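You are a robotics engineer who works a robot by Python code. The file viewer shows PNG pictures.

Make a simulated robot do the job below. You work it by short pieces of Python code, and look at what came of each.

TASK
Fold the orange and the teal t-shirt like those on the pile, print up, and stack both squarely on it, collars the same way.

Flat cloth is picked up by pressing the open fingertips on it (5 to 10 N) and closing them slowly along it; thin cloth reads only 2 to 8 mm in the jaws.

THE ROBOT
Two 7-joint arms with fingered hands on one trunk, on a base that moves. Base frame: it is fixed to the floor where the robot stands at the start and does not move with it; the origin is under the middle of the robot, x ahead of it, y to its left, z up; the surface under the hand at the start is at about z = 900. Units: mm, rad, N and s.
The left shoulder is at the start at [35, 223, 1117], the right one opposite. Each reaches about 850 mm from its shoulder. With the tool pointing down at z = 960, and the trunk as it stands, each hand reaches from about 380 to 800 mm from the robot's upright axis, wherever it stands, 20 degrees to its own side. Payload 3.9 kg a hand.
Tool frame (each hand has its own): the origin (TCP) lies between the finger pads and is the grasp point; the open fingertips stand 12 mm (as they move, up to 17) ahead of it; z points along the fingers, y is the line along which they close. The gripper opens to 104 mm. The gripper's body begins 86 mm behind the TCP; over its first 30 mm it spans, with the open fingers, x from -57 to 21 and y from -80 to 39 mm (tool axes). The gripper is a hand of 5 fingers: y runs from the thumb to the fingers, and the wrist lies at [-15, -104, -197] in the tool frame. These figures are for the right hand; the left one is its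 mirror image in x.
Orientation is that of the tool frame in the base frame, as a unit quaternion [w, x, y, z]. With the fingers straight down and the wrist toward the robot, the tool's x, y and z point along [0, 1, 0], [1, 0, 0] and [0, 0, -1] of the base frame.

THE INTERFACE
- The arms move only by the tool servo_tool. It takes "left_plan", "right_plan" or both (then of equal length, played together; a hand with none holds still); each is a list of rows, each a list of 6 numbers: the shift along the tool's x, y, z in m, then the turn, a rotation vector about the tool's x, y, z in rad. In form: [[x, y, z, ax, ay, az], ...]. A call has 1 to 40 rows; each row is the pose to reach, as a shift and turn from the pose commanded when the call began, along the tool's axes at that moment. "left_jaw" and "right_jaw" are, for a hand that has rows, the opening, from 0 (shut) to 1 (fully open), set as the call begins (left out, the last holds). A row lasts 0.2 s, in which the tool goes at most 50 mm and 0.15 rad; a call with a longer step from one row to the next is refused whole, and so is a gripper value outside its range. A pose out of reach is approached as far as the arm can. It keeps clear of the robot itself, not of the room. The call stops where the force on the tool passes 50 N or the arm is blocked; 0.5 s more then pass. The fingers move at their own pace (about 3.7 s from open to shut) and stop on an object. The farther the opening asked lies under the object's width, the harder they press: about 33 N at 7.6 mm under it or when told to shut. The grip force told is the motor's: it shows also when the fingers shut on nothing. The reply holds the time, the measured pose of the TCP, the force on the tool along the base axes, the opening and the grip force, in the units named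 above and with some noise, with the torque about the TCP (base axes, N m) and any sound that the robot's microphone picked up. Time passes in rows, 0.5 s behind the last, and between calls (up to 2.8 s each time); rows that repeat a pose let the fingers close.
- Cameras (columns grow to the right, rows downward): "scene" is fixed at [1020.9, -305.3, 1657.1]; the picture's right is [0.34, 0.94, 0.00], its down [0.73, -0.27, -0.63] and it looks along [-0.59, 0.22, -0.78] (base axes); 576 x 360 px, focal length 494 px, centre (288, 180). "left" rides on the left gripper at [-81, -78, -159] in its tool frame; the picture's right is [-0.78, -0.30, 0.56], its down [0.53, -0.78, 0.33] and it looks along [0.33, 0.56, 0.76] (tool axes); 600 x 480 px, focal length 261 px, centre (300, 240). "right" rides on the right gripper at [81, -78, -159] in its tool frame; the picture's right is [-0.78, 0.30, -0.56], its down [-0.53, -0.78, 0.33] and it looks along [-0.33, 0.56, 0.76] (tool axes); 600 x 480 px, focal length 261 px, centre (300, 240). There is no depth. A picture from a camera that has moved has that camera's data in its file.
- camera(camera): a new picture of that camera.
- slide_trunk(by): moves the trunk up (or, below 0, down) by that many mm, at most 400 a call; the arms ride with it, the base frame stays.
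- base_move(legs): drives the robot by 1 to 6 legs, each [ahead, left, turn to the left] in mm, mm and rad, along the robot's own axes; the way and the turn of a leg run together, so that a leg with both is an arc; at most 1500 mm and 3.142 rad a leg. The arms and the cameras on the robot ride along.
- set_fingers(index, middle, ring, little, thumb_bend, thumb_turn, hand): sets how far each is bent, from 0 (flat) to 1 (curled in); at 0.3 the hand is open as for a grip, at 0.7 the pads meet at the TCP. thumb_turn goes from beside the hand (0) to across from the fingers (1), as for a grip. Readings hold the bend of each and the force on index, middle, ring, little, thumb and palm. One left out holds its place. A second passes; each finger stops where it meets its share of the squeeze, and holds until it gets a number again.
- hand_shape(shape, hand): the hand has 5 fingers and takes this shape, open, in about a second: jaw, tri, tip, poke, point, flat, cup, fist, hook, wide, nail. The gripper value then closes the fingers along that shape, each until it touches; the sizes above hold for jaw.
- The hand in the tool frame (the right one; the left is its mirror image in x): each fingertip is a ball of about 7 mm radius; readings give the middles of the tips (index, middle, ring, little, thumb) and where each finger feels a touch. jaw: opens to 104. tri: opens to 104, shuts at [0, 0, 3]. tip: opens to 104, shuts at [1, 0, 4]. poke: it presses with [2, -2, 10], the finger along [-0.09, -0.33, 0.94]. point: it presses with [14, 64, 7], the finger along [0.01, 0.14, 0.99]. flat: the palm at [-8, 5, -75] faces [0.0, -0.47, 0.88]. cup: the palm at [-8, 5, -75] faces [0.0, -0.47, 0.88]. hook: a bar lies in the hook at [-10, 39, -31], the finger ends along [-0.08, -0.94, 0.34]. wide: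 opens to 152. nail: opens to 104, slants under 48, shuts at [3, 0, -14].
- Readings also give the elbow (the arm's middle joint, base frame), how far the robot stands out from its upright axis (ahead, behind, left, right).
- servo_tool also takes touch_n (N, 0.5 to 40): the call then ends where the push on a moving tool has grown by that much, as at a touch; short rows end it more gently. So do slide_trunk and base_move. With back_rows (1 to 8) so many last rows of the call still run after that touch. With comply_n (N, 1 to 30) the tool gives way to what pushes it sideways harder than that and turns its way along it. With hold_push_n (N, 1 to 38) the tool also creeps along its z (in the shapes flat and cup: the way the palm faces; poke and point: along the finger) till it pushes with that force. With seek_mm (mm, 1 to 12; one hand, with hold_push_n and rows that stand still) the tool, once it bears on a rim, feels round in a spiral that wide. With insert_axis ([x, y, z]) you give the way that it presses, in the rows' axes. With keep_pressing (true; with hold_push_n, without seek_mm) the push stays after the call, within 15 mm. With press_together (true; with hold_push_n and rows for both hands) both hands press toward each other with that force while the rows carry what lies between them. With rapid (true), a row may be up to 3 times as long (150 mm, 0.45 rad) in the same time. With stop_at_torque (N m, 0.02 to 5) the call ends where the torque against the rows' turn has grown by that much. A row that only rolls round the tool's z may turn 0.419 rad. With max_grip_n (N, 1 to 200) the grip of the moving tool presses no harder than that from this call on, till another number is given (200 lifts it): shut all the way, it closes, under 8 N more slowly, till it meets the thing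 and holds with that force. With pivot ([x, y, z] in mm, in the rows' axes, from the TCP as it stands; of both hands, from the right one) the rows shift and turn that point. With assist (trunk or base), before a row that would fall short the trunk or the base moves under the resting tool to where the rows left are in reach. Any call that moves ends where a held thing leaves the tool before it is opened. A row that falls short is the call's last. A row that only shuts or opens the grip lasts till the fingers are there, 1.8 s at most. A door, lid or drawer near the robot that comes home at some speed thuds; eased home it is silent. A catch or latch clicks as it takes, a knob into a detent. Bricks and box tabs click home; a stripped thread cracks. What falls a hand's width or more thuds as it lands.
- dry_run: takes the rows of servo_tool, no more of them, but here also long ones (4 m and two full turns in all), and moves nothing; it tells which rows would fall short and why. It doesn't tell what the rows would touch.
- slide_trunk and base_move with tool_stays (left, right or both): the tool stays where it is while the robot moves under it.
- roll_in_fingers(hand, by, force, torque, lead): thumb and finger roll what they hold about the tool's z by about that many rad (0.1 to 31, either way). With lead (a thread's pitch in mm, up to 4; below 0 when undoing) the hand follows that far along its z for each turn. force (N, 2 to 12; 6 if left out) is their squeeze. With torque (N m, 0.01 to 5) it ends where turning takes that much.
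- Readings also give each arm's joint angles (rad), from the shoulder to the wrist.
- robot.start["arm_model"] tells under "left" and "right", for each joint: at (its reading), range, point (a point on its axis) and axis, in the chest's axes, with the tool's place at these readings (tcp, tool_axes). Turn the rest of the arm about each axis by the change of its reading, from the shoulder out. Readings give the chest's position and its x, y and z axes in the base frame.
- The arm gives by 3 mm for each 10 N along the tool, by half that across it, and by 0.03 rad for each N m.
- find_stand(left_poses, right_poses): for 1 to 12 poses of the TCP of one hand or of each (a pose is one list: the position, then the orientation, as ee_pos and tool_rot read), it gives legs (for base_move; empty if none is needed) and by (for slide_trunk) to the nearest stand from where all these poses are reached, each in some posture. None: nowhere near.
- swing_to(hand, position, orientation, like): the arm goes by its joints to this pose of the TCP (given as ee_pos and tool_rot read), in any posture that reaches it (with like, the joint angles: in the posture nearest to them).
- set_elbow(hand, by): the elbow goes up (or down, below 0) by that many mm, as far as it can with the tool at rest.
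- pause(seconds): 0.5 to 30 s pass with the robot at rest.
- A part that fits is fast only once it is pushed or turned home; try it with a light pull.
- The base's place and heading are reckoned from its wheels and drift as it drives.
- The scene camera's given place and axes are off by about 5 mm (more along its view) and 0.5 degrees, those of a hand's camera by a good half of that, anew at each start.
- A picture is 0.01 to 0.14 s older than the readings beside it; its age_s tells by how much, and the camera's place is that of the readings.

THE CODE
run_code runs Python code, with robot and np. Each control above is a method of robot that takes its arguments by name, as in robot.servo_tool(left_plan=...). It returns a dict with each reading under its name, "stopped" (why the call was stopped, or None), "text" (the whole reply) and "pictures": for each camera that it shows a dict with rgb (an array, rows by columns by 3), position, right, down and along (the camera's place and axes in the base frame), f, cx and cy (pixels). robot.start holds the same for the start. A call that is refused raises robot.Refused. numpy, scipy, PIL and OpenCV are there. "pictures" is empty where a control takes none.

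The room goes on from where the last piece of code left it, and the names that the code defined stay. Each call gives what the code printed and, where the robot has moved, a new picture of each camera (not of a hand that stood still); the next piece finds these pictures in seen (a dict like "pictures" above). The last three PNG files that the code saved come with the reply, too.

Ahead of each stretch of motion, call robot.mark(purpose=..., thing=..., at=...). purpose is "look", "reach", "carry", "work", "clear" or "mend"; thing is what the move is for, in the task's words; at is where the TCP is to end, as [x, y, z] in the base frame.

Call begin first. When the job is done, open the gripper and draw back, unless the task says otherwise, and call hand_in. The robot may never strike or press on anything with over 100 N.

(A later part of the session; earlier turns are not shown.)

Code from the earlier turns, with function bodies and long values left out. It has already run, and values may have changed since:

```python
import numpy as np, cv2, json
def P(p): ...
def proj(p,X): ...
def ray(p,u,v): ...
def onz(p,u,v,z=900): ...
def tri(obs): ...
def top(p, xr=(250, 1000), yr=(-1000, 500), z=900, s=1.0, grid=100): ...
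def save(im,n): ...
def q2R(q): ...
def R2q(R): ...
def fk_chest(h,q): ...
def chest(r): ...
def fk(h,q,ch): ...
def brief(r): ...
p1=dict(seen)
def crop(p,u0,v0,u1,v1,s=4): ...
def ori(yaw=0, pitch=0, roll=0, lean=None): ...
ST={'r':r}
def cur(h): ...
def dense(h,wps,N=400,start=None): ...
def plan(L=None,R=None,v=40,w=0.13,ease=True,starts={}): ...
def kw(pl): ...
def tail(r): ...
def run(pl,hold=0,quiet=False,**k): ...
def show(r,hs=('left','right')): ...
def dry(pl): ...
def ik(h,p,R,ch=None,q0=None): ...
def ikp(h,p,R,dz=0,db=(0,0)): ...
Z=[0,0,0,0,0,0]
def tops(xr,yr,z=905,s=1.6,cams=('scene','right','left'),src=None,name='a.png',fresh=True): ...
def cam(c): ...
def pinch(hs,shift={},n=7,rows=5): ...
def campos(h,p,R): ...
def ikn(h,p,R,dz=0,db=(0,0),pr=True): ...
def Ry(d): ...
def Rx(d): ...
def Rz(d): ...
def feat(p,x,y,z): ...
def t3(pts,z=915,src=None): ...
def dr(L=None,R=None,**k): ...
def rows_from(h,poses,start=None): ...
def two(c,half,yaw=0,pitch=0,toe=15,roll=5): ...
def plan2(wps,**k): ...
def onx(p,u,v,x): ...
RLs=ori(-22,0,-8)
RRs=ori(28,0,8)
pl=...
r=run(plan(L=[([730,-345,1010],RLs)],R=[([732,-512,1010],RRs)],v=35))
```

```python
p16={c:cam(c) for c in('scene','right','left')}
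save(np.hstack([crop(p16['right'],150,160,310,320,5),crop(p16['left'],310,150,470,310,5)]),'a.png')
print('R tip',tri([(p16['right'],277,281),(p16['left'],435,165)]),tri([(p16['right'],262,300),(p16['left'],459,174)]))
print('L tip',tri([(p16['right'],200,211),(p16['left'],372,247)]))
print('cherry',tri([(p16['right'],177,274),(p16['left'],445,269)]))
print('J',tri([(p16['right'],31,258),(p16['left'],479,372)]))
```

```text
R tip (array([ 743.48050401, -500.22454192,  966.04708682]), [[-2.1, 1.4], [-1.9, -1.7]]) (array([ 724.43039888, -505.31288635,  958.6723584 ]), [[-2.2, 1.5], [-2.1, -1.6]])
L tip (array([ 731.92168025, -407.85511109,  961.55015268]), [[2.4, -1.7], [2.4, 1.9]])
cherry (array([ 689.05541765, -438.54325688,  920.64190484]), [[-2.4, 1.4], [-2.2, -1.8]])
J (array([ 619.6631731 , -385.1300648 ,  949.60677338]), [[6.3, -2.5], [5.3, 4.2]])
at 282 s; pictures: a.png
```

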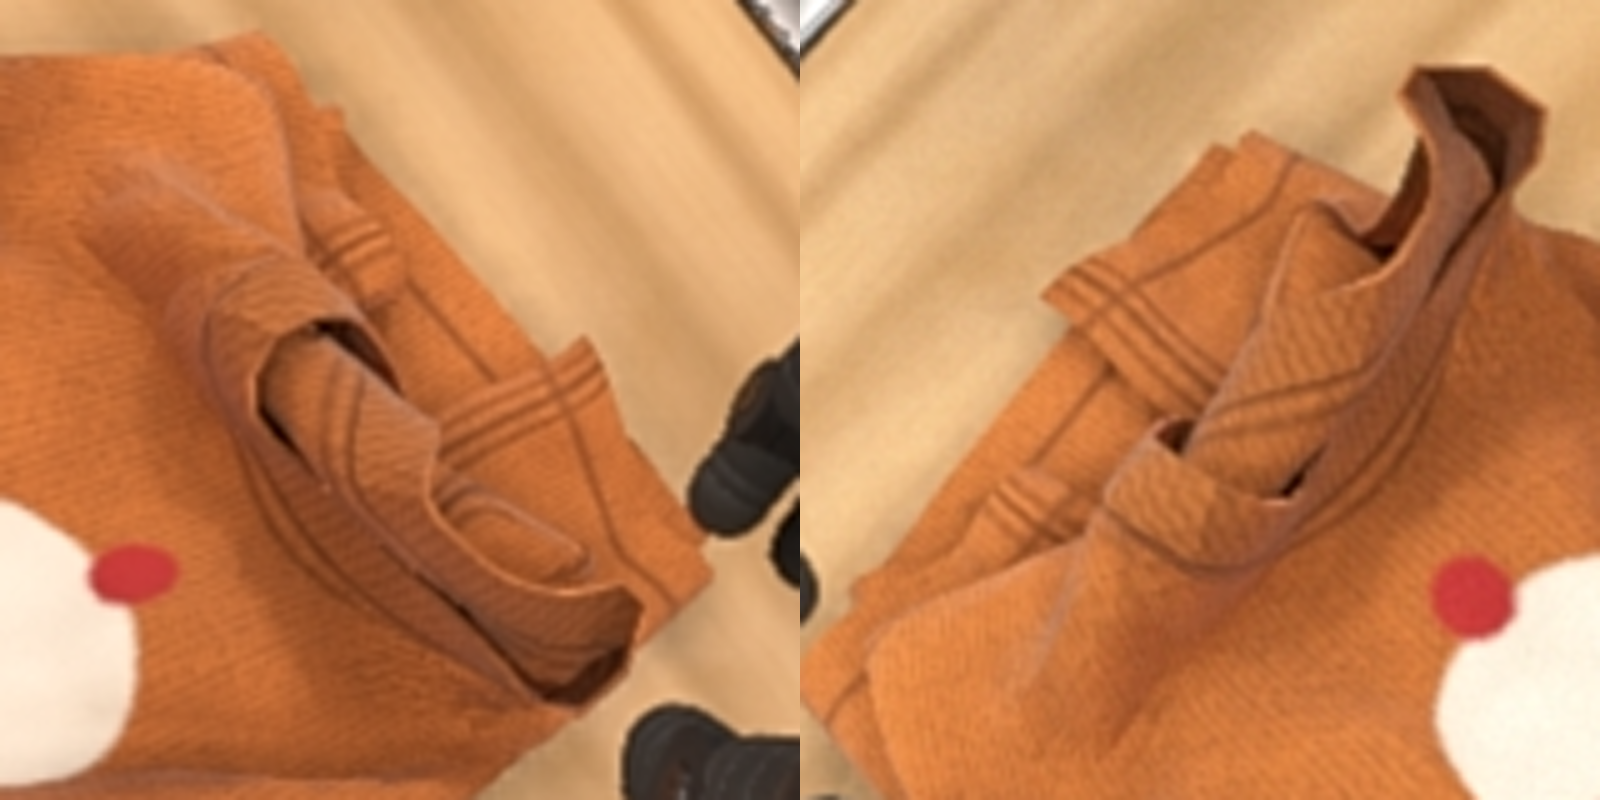

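```python
print(tri([(p16['right'],214,224),(p16['left'],383,235)]),tri([(p16['right'],202,237),(p16['left'],392,249)]),tri([(p16['right'],192,222),(p16['left'],389,263)]))
robot.mark(purpose='reach',thing='orange t-shirt, collar',at=[734,-497,950])
RL3=ori(-25,0,-12); RR3=ori(25,0,14)
pl=plan(L=[([735,-398,985],RL3),([738,-407,940],RL3)],R=[([733,-500,990],RR3),([734,-497,951],RR3)],v=18)
dry(pl); r=run(pl,left_jaw=0.38,right_jaw=0.38)
save(np.hstack([crop(cam('right'),150,130,350,330,4),crop(cam('left'),270,130,470,330,4)]),'a.png')
```

```text
(array([ 735.4988973 , -423.36619664,  957.21234244]), [[1.0, -0.7], [1.0, 0.8]]) (array([ 728.10240275, -422.29086873,  935.29159898]), [[1.6, -1.1], [1.6, 1.2]]) (array([ 721.43686334, -408.44461102,  945.14889211]), [[-1.7, 1.0], [-1.5, -1.4]])
every row is in reach
left fingertips at the last pose, as now bent (base frame): [[754.0, -422.0, 938.0], [761.0, -407.0, 934.0], [768.0, -392.0, 935.0], [778.0, -377.0, 943.0], [719.0, -399.0, 938.0]]
right fingertips at the last pose, as now bent (base frame): [[749.0, -482.0, 948.0], [756.0, -497.0, 944.0], [763.0, -511.0, 943.0], [773.0, -527.0, 952.0], [713.0, -505.0, 948.0]]
t 283.5 stopped None chest z 1190.2 [("left joints allow a turn about the tool's z of", [1.222, -1.92]), ("right joints allow a turn about the tool's z of", [2.094, -1.396])]
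  left [738.4, -407.4, 939.8] F [-0.5, 0.7, 0.3] w 39.5 g 0.1 ff [0.0, 0.0, 0.0, 0.1, 0.0, 0.0] q [1.42, 0.46, -1.46, 1.4, 1.23, -0.92, 0.61] el [465.0, -86.0, 1136.0]
  right [733.4, -496.9, 951.0] F [0.8, 0.0, -0.5] w 39.7 g 0.1 ff [0.0, 0.1, 0.0, 0.1, 0.0, 0.0] q [1.69, 0.56, -1.86, 1.46, 1.53, -0.66, 0.62] el [464.0, -815.0, 1209.0]
at 283 s; pictures: scene, right, left, a.png
```

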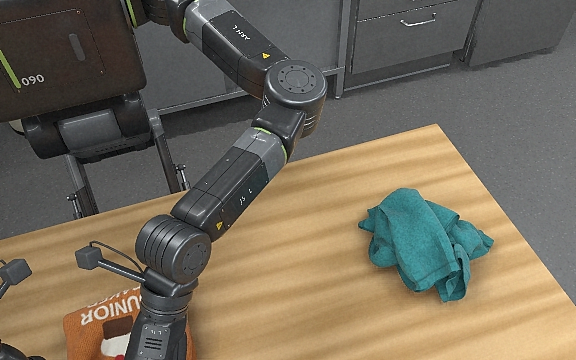

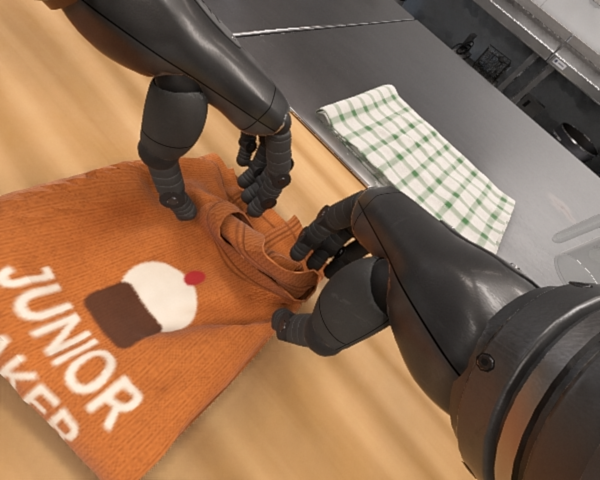

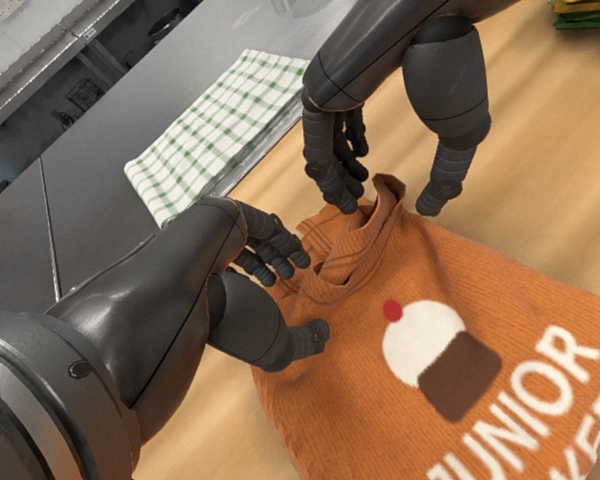

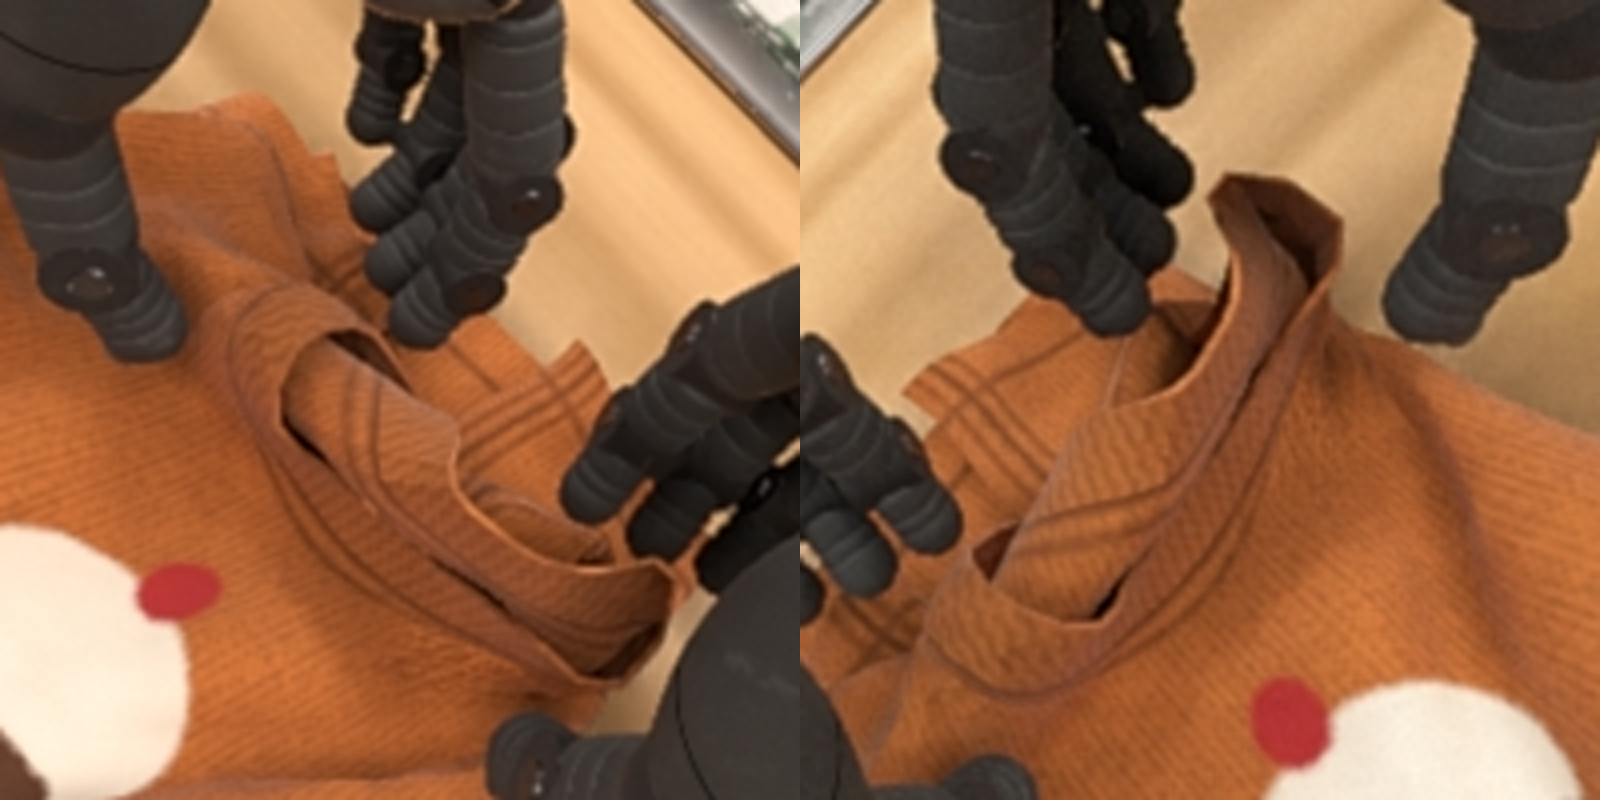

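```python
robot.mark(purpose='work',thing='orange t-shirt, lay the collar flat',at=[778,-468,932])
r=run(plan(L=[([738,-408,935],RL3)],R=[([734,-497,949],RR3)],v=3,ease=False),left_jaw=0,right_jaw=0,hold=6)
pl=plan(L=[([760,-390,944],RL3),([778,-374,932],RL3)],R=[([758,-482,948],RR3),([780,-468,934],RR3)],v=12)
r=run(pl)
tops((520,840),(-570,-280),z=920,s=1.8,cams=('right','left'))
```

```text
t 285.5 stopped None chest z 1190.2 [('left_mean force', [-0.43, 0.79, 0.03]), ('right_mean force', [0.67, -0.14, -0.43]), ("left joints allow a turn about the tool's z of", [1.222, -1.92]), ("right joints allow a turn about the tool's z of", [2.094, -1.396])]
  left [737.3, -407.9, 935.2] F [-0.5, 0.5, 0.1] w 0.0 g 32.9 ff [0.0, 0.0, 0.1, 0.0, 0.0, 0.1] q [1.4, 0.46, -1.46, 1.39, 1.24, -0.9, 0.59] el [464.0, -85.0, 1133.0]
  right [733.9, -496.9, 948.8] F [0.8, 0.0, -0.4] w 0.0 g 22.9 ff [0.1, 0.0, 0.0, 0.0, 0.1, 0.0] q [1.68, 0.56, -1.87, 1.46, 1.52, -0.66, 0.64] el [464.0, -815.0, 1208.0]
t 287.5 stopped None chest z 1190.2 [("left joints allow a turn about the tool's z of", [0.873, -1.745]), ("right joints allow a turn about the tool's z of", [1.571, -0.873])]
  left [778.3, -374.0, 932.2] F [-0.7, -0.5, -0.1] w 0.0 g 33.3 ff [0.0, 0.1, 0.1, 0.0, 0.0, 0.1] q [1.39, 0.44, -1.41, 1.2, 1.35, -0.88, 0.38] el [465.0, -91.0, 1129.0]
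  right [780.1, -467.0, 934.2] F [0.4, 0.6, 0.1] w 0.0 g 33.0 ff [0.0, 0.0, 0.1, 0.0, 0.0, 0.1] q [1.6, 0.39, -1.8, 1.18, 1.61, -0.67, 0.47] el [486.0, -764.0, 1185.0]
at 288 s; pictures: scene, right, left, a.png
```

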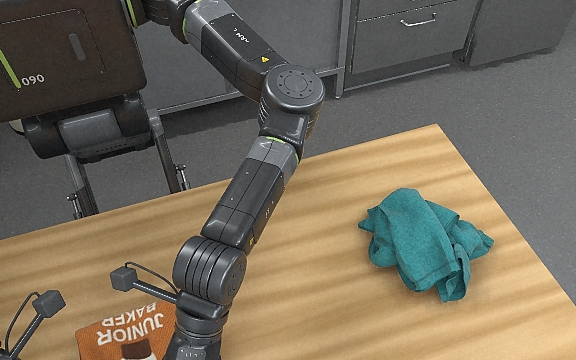

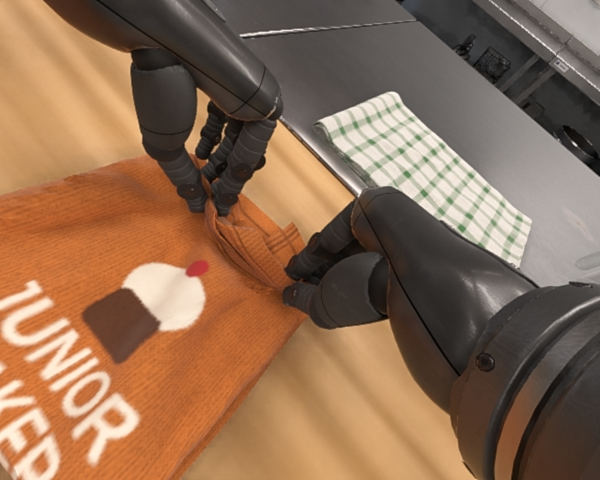

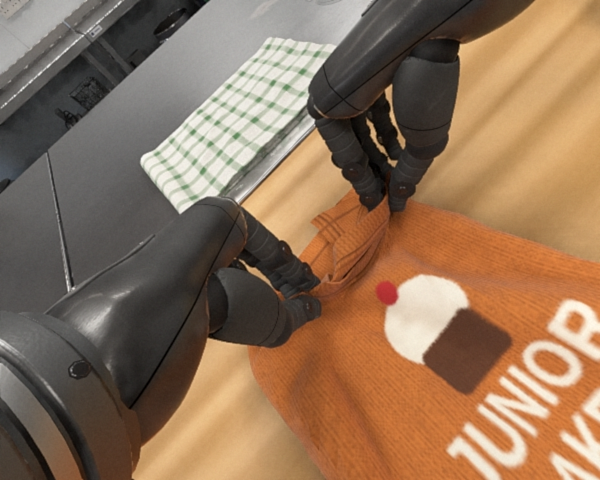

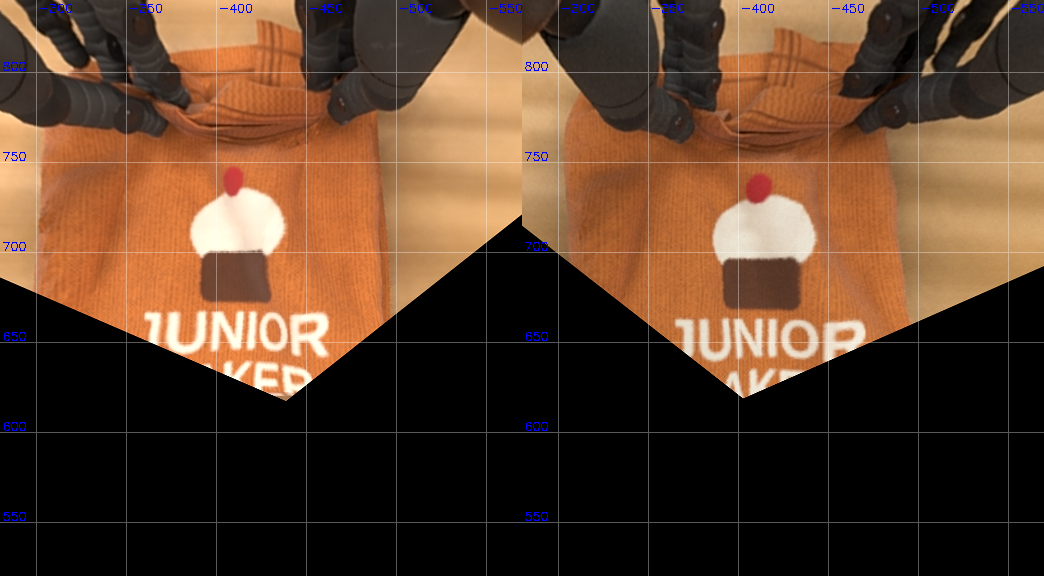

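```python
robot.mark(purpose='clear',thing='orange t-shirt, collar',at=[818,-468,975])
pl=plan(L=[([792,-374,931],RL3),([820,-374,931],Ry(-6)@RL3),([822,-368,972],Ry(-8)@RL3)],R=[([794,-468,931],RR3),([822,-468,931],Ry(-6)@RR3),([824,-472,972],Ry(-8)@RR3)],v=7)
dry(pl); r=run(pl,left_jaw=0.33,right_jaw=0.33,quiet=True)
robot.mark(purpose='reach',thing='folded orange t-shirt, its folded end',at=[625,-465,975])
r=run(plan(L=[([740,-345,1005],RLs),([625,-338,990],RLs)],R=[([740,-475,1005],RRs),([628,-466,990],RRs)],v=40))
tops((550,870),(-550,-260),z=920,s=1.8)
```

```text
every row is in reach
left fingertips at the last pose, as now bent (base frame): [[823.0, -377.0, 969.0], [829.0, -361.0, 967.0], [834.0, -344.0, 967.0], [842.0, -329.0, 979.0], [813.0, -364.0, 968.0]]
right fingertips at the last pose, as now bent (base frame): [[824.0, -464.0, 970.0], [831.0, -481.0, 965.0], [836.0, -496.0, 967.0], [843.0, -513.0, 976.0], [818.0, -476.0, 968.0]]
t 293.0 stopped None chest z 1189.8 [("left joints allow a turn about the tool's z of", [3.491, -2.443]), ("right joints allow a turn about the tool's z of", [2.793, -3.316])]
  left [624.4, -338.0, 989.5] F [-0.3, 0.5, 0.0] w 36.7 g 0.0 ff [0.0, 0.0, 0.0, 0.1, 0.0, 0.0] q [1.5, 0.8, -1.46, 2.0, 1.12, -1.1, 0.92] el [406.0, 9.0, 1167.0]
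  right [627.3, -465.5, 989.6] F [0.6, -0.3, -0.8] w 35.9 g 0.1 ff [0.1, 0.1, 0.1, 0.0, 0.0, 0.0] q [1.87, 0.6, -1.92, 1.92, 1.21, -0.81, 1.1] el [449.0, -827.0, 1259.0]
at 293 s; pictures: scene, right, left, a.png
```

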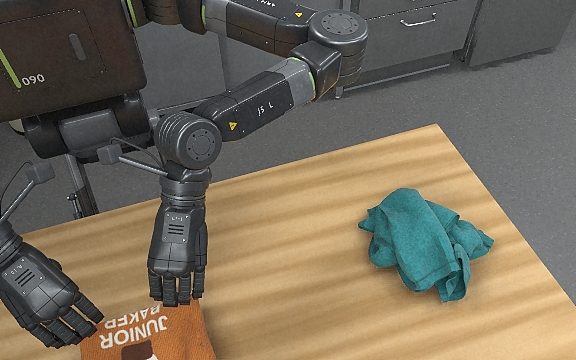

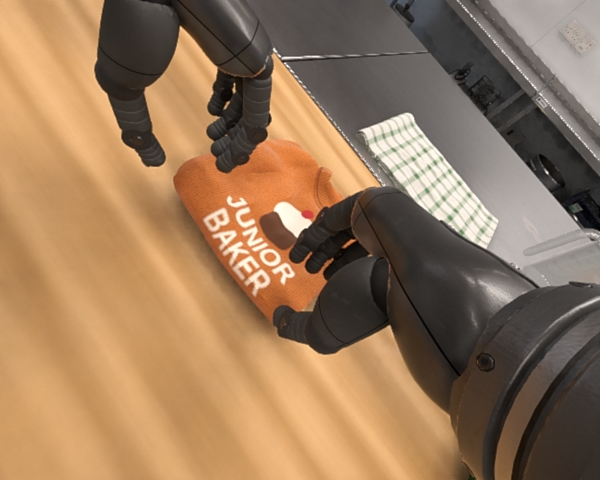

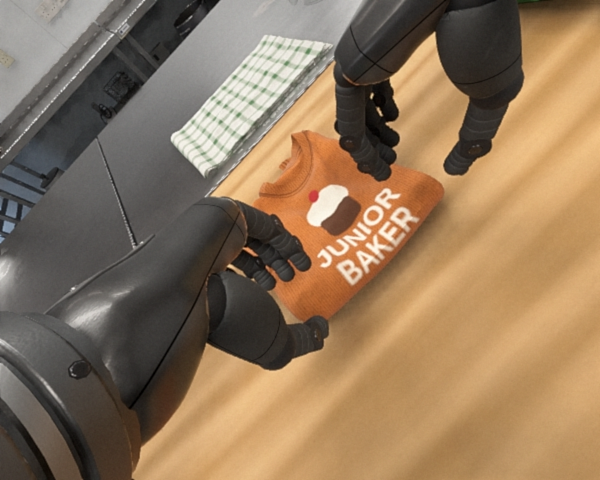

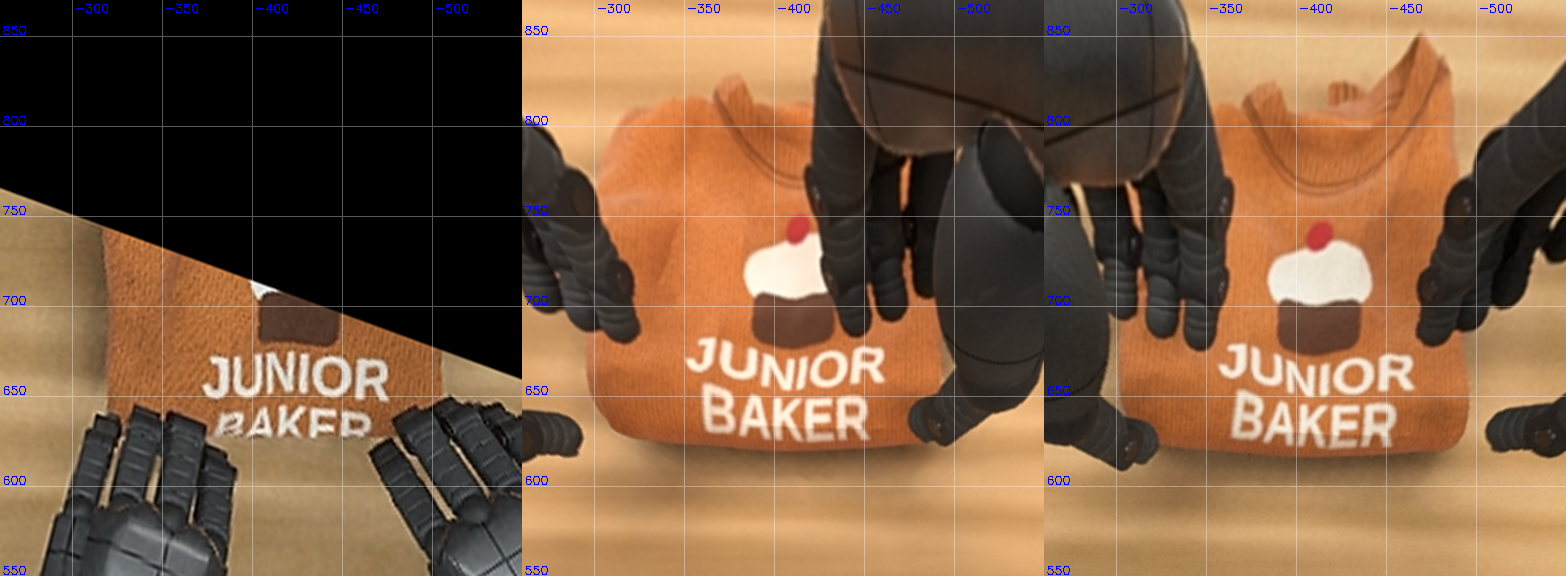

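```python
print(onz(p1['right'],410,440,0).round())
RLs=ori(-20,0,-7); RRs=ori(20,0,7)
r=run(plan(L=[([635,-338,955],RLs),([636,-338,922],RLs)],R=[([633,-463,955],RRs),([633,-463,922],RRs)],v=18),left_jaw=0.36,right_jaw=0.36,quiet=True)
robot.mark(purpose='work',thing='folded orange t-shirt, pinch its folded end',at=[636,-462,915])
r=robot.servo_tool(left_plan=[Z]*6,right_plan=[Z]*6,hold_push_n=8.5); ST['r']=r; show(r)
fr=[0.15,0.3,0.45,0.6,0.75,0.9,1,1,1]
r=robot.servo_tool(left_plan=[[0,0.004*f,0,0,0,0] for f in fr],right_plan=[[0,0.004*f,0,0,0,0] for f in fr],hold_push_n=8.5,left_jaw=0,right_jaw=0); ST['r']=r; show(r)
robot.mark(purpose='carry',thing='folded orange t-shirt',at=[585,-925,960])
r=run(plan(L=[([648,-338,955],RLs)],R=[([645,-463,955],RRs)],v=12),hold=2)
save(np.hstack([crop(cam('right'),120,110,370,360,3),crop(cam('left'),250,110,500,360,3)]),'a.png')
```

```text
[  547. -2443.     0.]
t 296.8 stopped None chest z 1190.1 [('left_mean force', [-0.35, 1.6, 4.73]), ('right_mean force', [-0.04, -0.8, 6.09]), ("left joints allow a turn about the tool's z of", [3.316, -2.443]), ("right joints allow a turn about the tool's z of", [2.269, -0.524])]
  left [636.4, -339.0, 918.6] F [-0.1, 2.2, 6.8] w 37.8 g 0.1 ff [0.1, 0.0, 0.0, 0.1, 0.0, 0.0] q [1.35, 0.77, -1.52, 1.93, 0.91, -1.02, 0.98] el [408.0, -0.1, 1130.0]
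  right [632.9, -461.5, 918.0] F [-0.6, -1.5, 8.6] w 37.4 g 0.0 ff [0.0, 0.1, 0.1, 0.0, 0.0, 0.1] q [1.72, 0.53, -1.97, 1.9, 0.89, -0.86, 1.4] el [467.0, -808.0, 1216.0]
t 300.6 stopped None chest z 1190.1 [('left_mean force', [-1.9, 0.58, 8.71]), ('right_mean force', [-0.18, 0.51, 8.38]), ("left joints allow a turn about the tool's z of", [3.316, -2.443]), ("right joints allow a turn about the tool's z of", [2.269, -0.524])]
  left [638.9, -341.5, 918.3] F [-1.9, 0.9, 8.6] w 0.0 g 33.2 ff [0.0, 0.0, 0.0, 0.0, 0.0, 0.1] q [1.36, 0.75, -1.51, 1.91, 0.92, -1.02, 0.97] el [410.0, -3.0, 1130.0]
  right [635.2, -459.0, 917.8] F [-0.2, 0.4, 8.4] w 0.0 g 32.4 ff [0.1, 0.0, 0.1, 0.0, 0.0, 0.0] q [1.71, 0.52, -1.96, 1.88, 0.91, -0.85, 1.39] el [468.0, -805.0, 1215.0]
t 302.1 stopped None chest z 1190.1 [('left_mean force', [-0.68, -1.0, -0.14]), ('right_mean force', [0.75, 2.03, -0.77]), ("left joints allow a turn about the tool's z of", [3.316, -2.443]), ("right joints allow a turn about the tool's z of", [2.443, -0.524])]
  left [649.3, -338.0, 949.3] F [-0.8, -1.0, -0.1] w 0.0 g 32.8 ff [0.0, 0.0, 0.0, 0.0, 0.1, 0.1] q [1.41, 0.76, -1.48, 1.9, 1.02, -1.06, 0.92] el [413.0, -3.0, 1144.0]
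  right [646.6, -464.0, 949.6] F [0.7, 2.1, -0.9] w 0.0 g 33.0 ff [0.0, 0.0, 0.0, 0.1, 0.1, 0.0] q [1.78, 0.53, -1.94, 1.86, 1.04, -0.87, 1.3] el [464.0, -809.0, 1235.0]
at 302 s; pictures: scene, right, left, a.png
```

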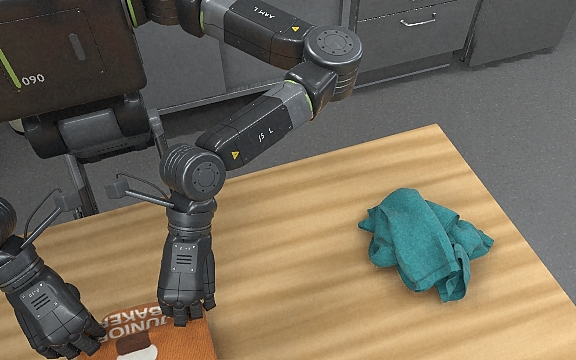

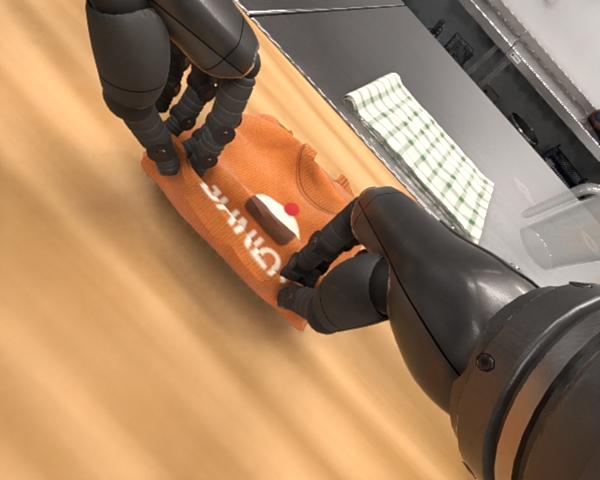

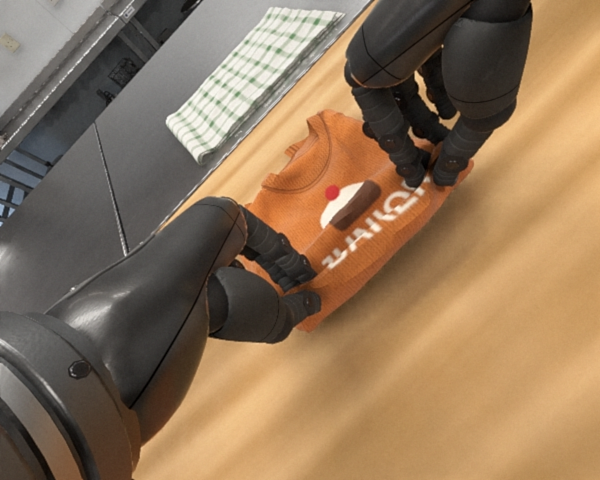

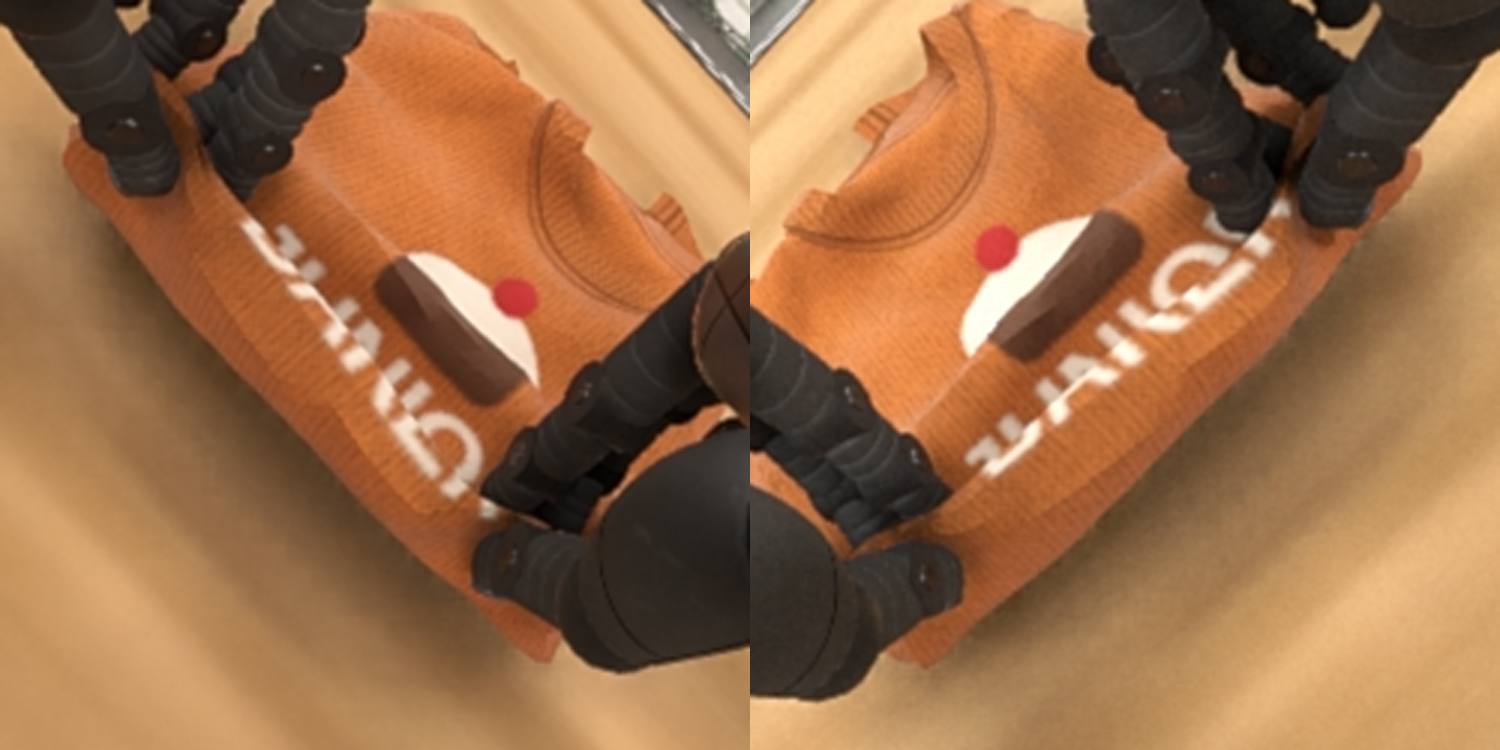

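```python
pl=plan2([two([700,-401,1030],60.5,0,2,20,7),two([745,-401,1120],60.5,0,8,20,7),two([745,-415,1185],60.5,0,14,20,7)],v=24)
dry(pl); r=run(pl)
p17={c:cam(c) for c in('scene','right','left')}
save(np.hstack([crop(p17['right'],0,110,370,480,2),crop(p17['left'],230,110,600,480,2)]),'a.png')
```

```text
every row is in reach
left fingertips at the last pose, as now bent (base frame): [[752.0, -364.0, 1183.0], [757.0, -348.0, 1183.0], [757.0, -329.0, 1184.0], [760.0, -314.0, 1196.0], [739.0, -353.0, 1181.0]]
right fingertips at the last pose, as now bent (base frame): [[749.0, -467.0, 1181.0], [756.0, -482.0, 1183.0], [753.0, -502.0, 1185.0], [760.0, -517.0, 1195.0], [735.0, -478.0, 1179.0]]
t 305.3 stopped None chest z 1190.8 [("left joints allow a turn about the tool's z of", [1.571, -2.094]), ("right joints allow a turn about the tool's z of", [2.094, -1.571])]
  left [745.6, -355.0, 1185.4] F [-0.6, 0.5, -0.4] w 0.0 g 32.7 ff [0.1, 0.0, 0.1, 0.0, 0.0, 0.0] q [1.78, 0.56, -1.32, 1.54, 1.24, -1.2, 0.66] el [447.0, -54.0, 1248.0]
  right [745.2, -475.9, 1184.9] F [0.1, 0.3, -1.2] w 0.0 g 32.9 ff [0.0, 0.1, 0.0, 0.0, 0.0, 0.0] q [2.09, 0.49, -1.78, 1.52, 1.42, -0.94, 0.85] el [440.0, -796.0, 1328.0]
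at 306 s; pictures: scene, right, left, a.png
```

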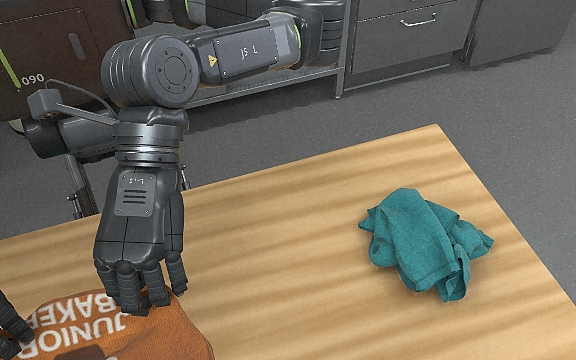

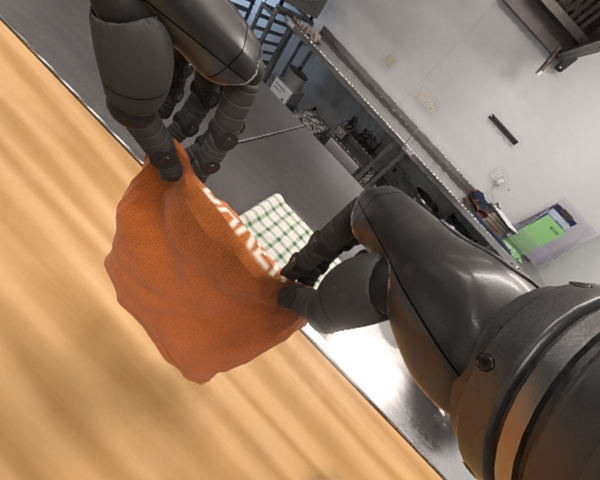

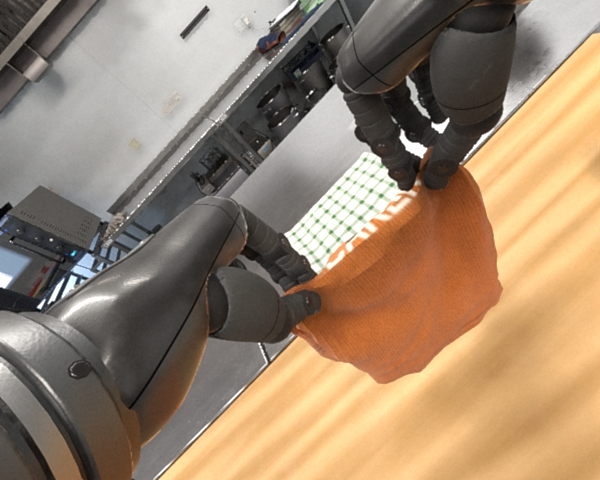

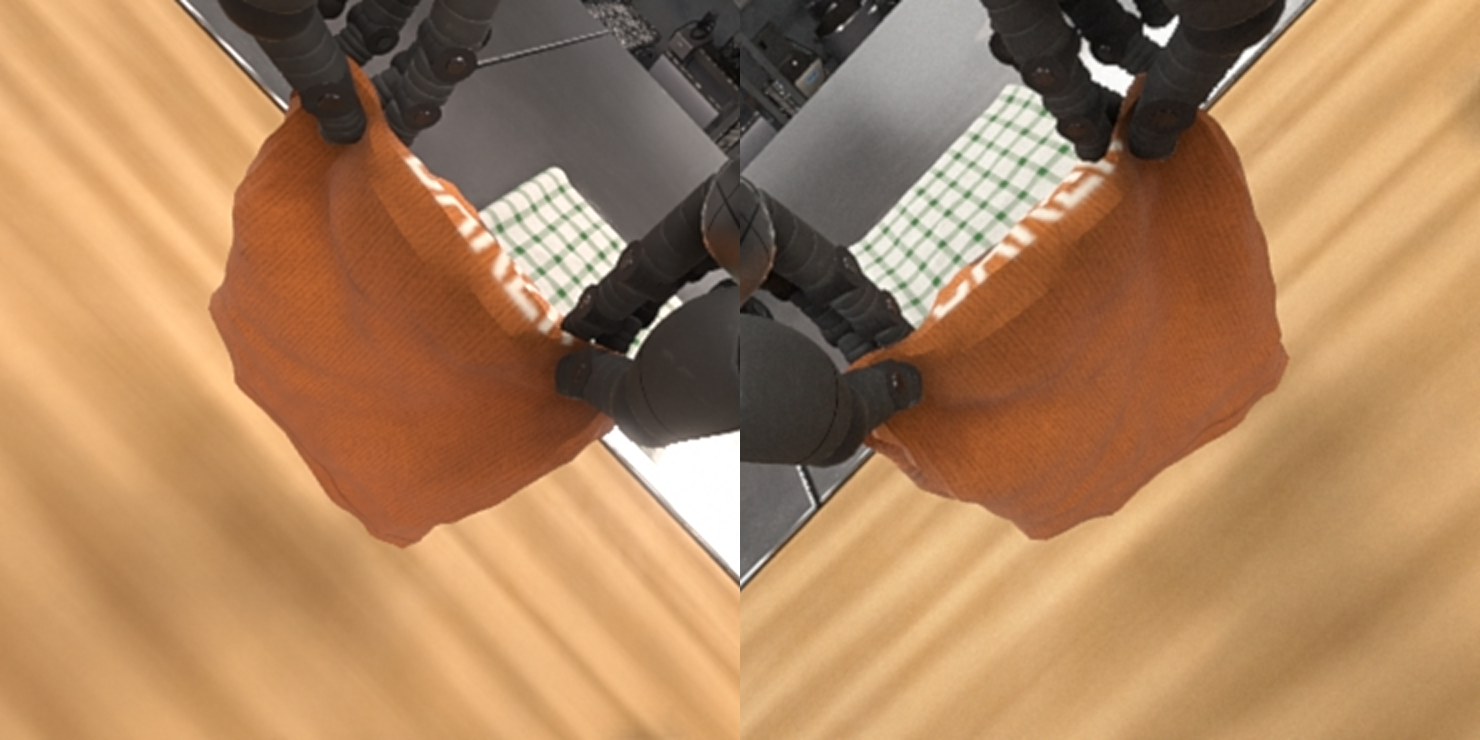

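```python
print('R corner',tri([(p17['right'],202,383),(p17['left'],504,289)]))
print('L corner',tri([(p17['right'],104.5,262),(p17['left'],381,382)]))
print('L2',tri([(p17['right'],118,301),(p17['left'],381,382)]))
print('R2',tri([(p17['right'],202,383),(p17['left'],496,303)]))
```

```text
R corner (array([ 725.45979234, -499.72821012,  962.87699787]), [[-3.5, 2.8], [-3.4, -3.2]])
L corner (array([ 734.18000902, -320.83339568,  997.68998342]), [[-1.0, 0.6], [-0.7, -0.9]])
L2 (array([ 851.8902515 , -261.18629272,  620.93229314]), [[1.9, -8.7], [8.7, 1.4]])
R2 (array([ 761.88935052, -516.47496179,  834.1552946 ]), [[-5.9, 3.4], [-4.2, -5.6]])
at 306 s; pictures: none, as the robot has not moved
```

```python
r=robot.base_move(legs=[[-45,-335,0]]); ST['r']=r; show(r); print(r['robot x, y, heading'],r['stopped'])
p18={c:cam(c) for c in('right','left')}
tops((480,860),(-1020,-700),z=937,s=2,cams=('right','left'),src=p18)
```

```text
t 309.7 stopped None chest z 1190.8 []
  left [702.7, -698.1, 1185.1] F [-0.6, 0.2, -0.3] w 0.0 g 31.8 ff [0.0, 0.0, 0.1, 0.0, 0.0, 0.0] q [1.78, 0.56, -1.32, 1.54, 1.24, -1.2, 0.66] el [404.0, -397.0, 1248.0]
  right [702.6, -819.2, 1184.4] F [0.6, 0.1, -1.2] w 0.0 g 33.0 ff [0.0, 0.0, 0.0, 0.0, 0.0, 0.1] q [2.09, 0.49, -1.78, 1.53, 1.42, -0.94, 0.85] el [398.0, -1139.0, 1328.0]
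[110.9, -783.3, 0.015] None
at 310 s; pictures: scene, right, left, a.png
```

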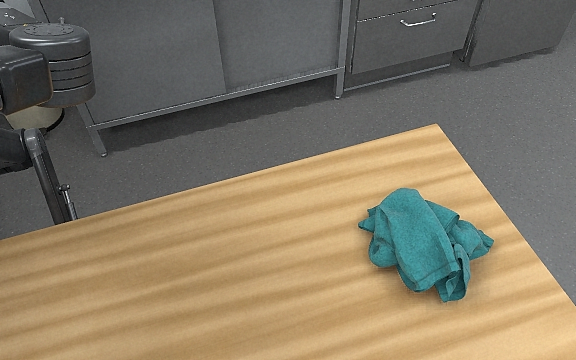

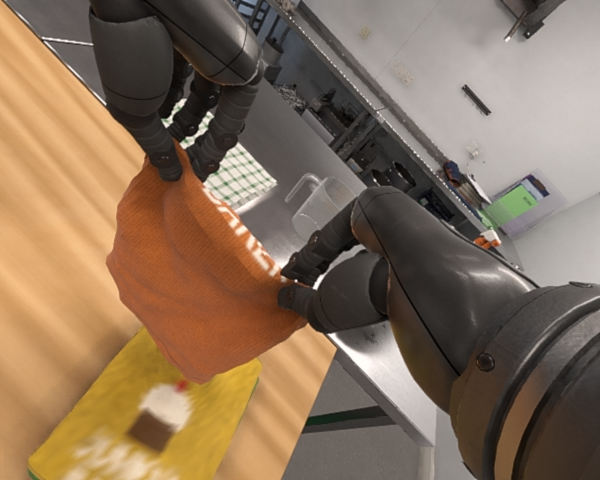

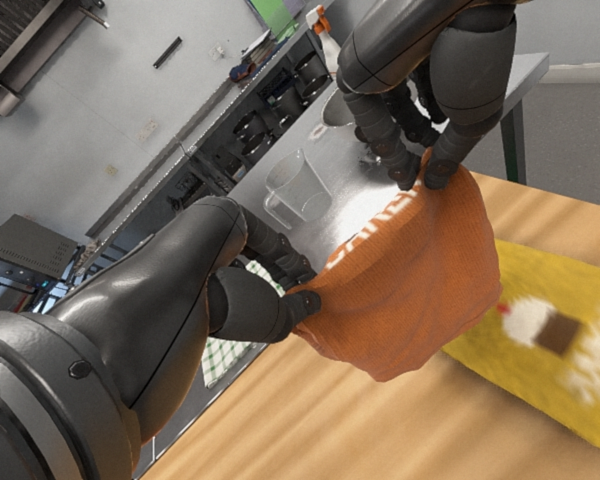

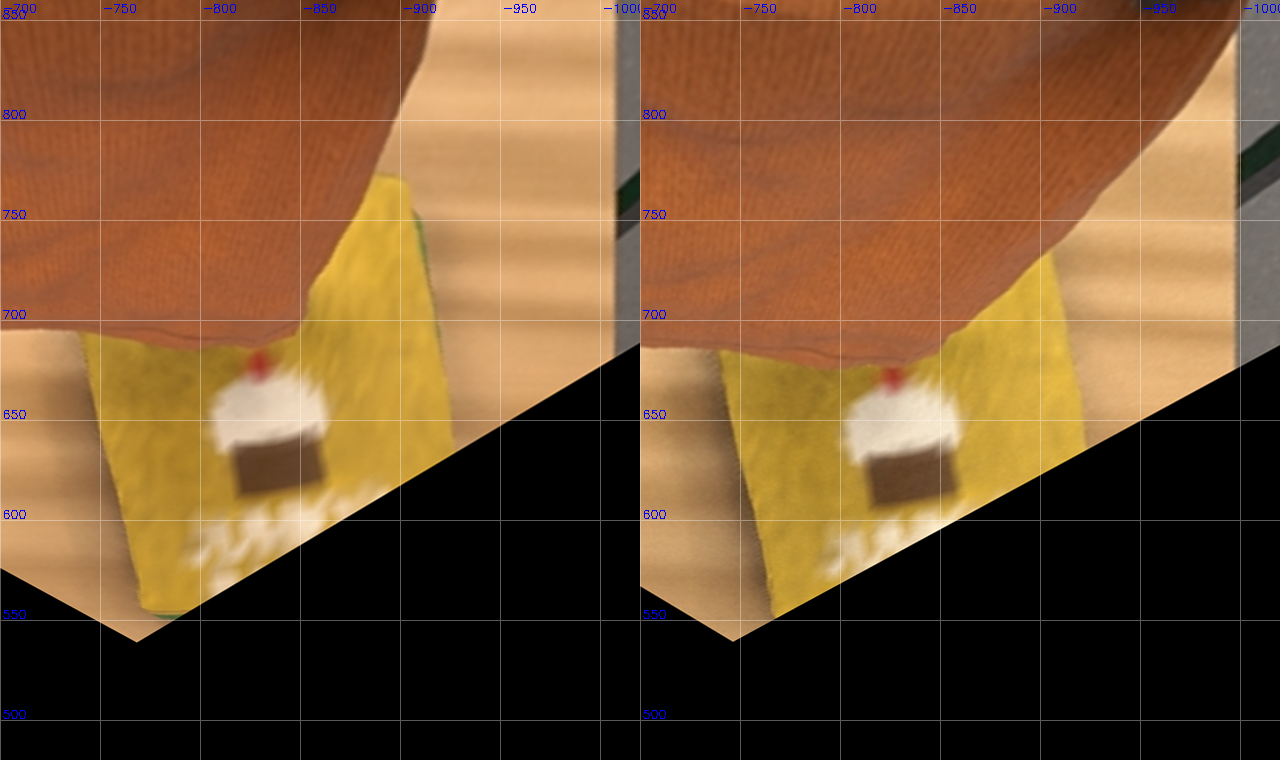

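```python
P0=np.array([569,-853.]); ang=11.5; ax=np.array([np.cos(np.radians(ang)),np.sin(np.radians(ang))]); lat=np.array([-ax[1],ax[0]])
def over(u,z,pitch,v=-2,half=60.5): return two([*(P0+u*ax+v*lat),z],half,ang+1,pitch,20,7)
w1=[over(225,1183,16)]
w2=[over(214,1160,15),over(170,1122,12)]
w3=[over(102,1047,8),over(34,965,3)]
print(dr(L=[w[0] for w in w1+w2+w3],R=[w[1] for w in w1+w2+w3]))
r=run(plan2(w1,v=22),hold=3,quiet=True)
r=run(plan2(w2,v=14))
p18={c:cam(c) for c in('right','left')}
tops((480,860),(-1020,-700),z=942,s=2,cams=('right','left'),src=p18)
```

```text
(11, ['every row is in reach'])
t 315.4 stopped None chest z 1191.0 [("left joints allow a turn about the tool's z of", [1.745, -1.571]), ("right joints allow a turn about the tool's z of", [2.094, -1.047])]
  left [723.0, -761.7, 1121.8] F [-0.4, 0.6, 0.0] w 0.0 g 32.9 ff [0.1, 0.0, 0.1, 0.0, 0.0, 0.0] q [1.73, 0.35, -1.43, 1.46, 0.98, -1.25, 1.03] el [435.0, -460.0, 1234.0]
  right [748.7, -880.7, 1122.0] F [0.5, 0.2, -0.8] w 0.0 g 32.5 ff [0.0, 0.1, 0.0, 0.0, 0.0, 0.0] q [1.86, 0.59, -1.67, 1.33, 1.64, -0.83, 0.23] el [407.0, -1168.0, 1262.0]
at 316 s; pictures: scene, right, left, a.png
```

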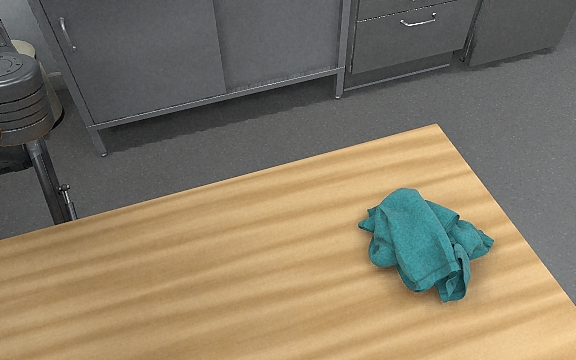

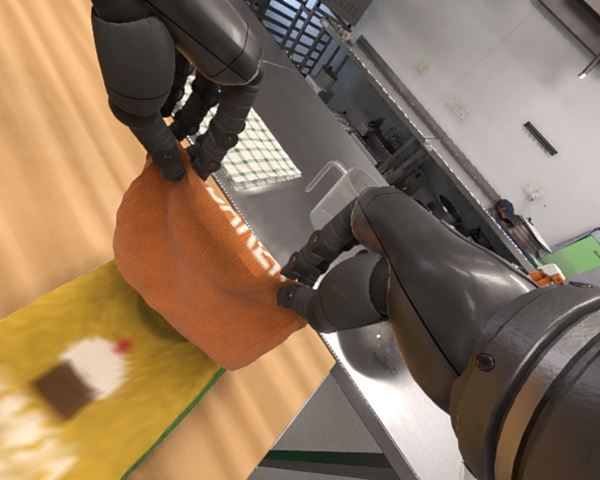

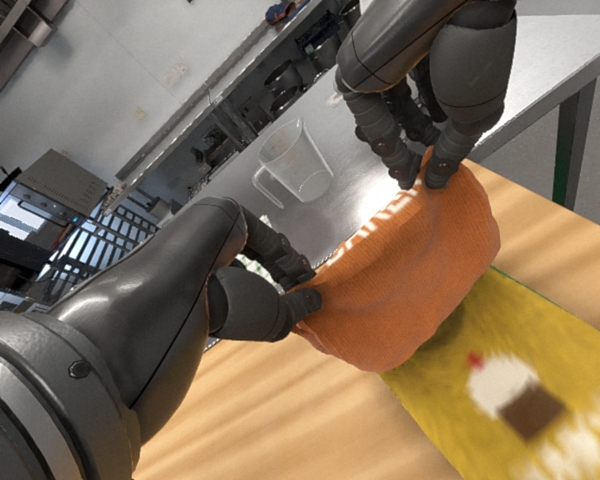

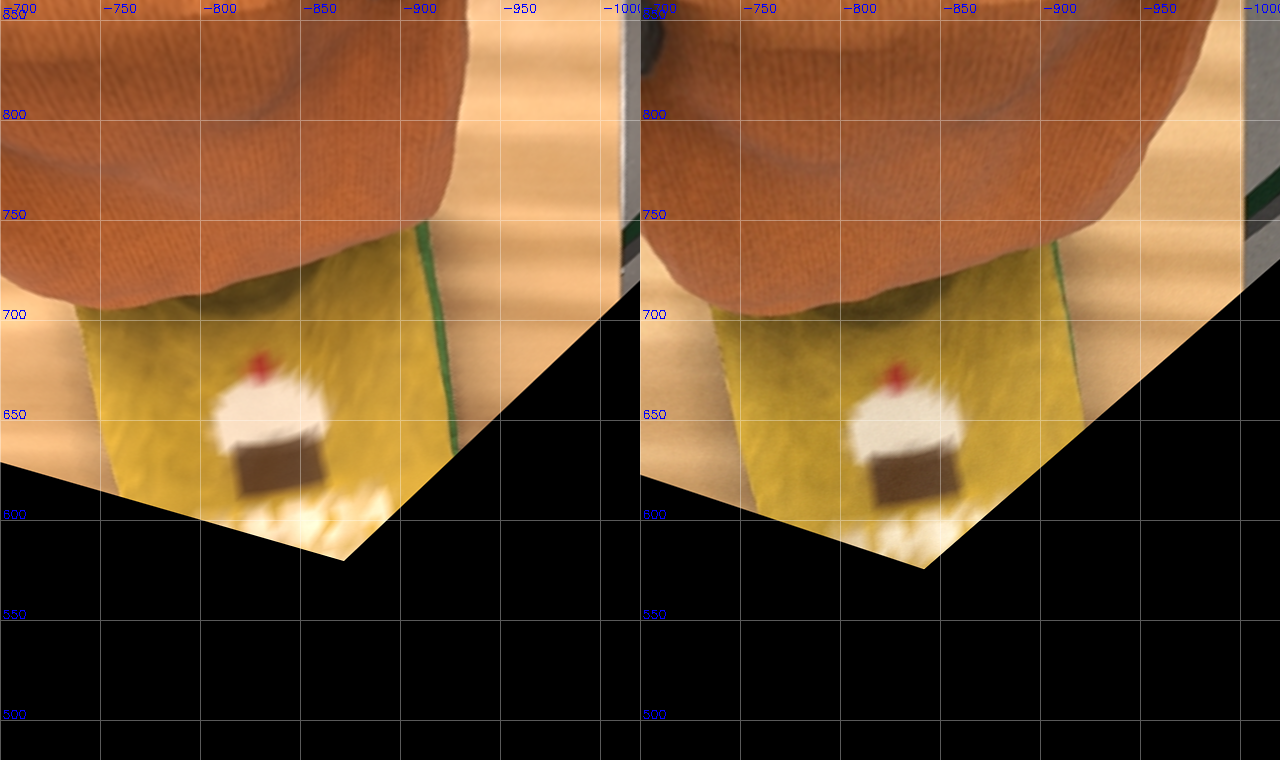

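```python
r=run(plan2([over(102,1047,8),over(36,968,3)],v=14))
p18={c:cam(c) for c in('right','left')}
tops((500,830),(-1000,-700),z=955,s=2.2,cams=('right','left'),src=p18)
```

```text
t 323.2 stopped None chest z 1192.6 [("left joints allow a turn about the tool's z of", [3.665, -2.094]), ("right joints allow a turn about the tool's z of", [2.793, -2.967])]
  left [591.0, -789.7, 968.9] F [0.0, 0.8, 1.4] w 0.0 g 33.3 ff [0.1, 0.0, 0.0, 0.0, 0.0, 0.0] q [1.48, 0.42, -1.54, 1.9, 0.8, -1.34, 1.43] el [428.0, -440.0, 1157.0]
  right [616.9, -906.3, 968.8] F [0.4, -0.1, 0.1] w 0.0 g 33.1 ff [0.0, 0.0, 0.0, 0.0, 0.0, 0.1] q [1.73, 0.86, -1.85, 1.86, 1.31, -0.72, 0.62] el [363.0, -1236.0, 1217.0]
at 324 s; pictures: scene, right, left, a.png
```

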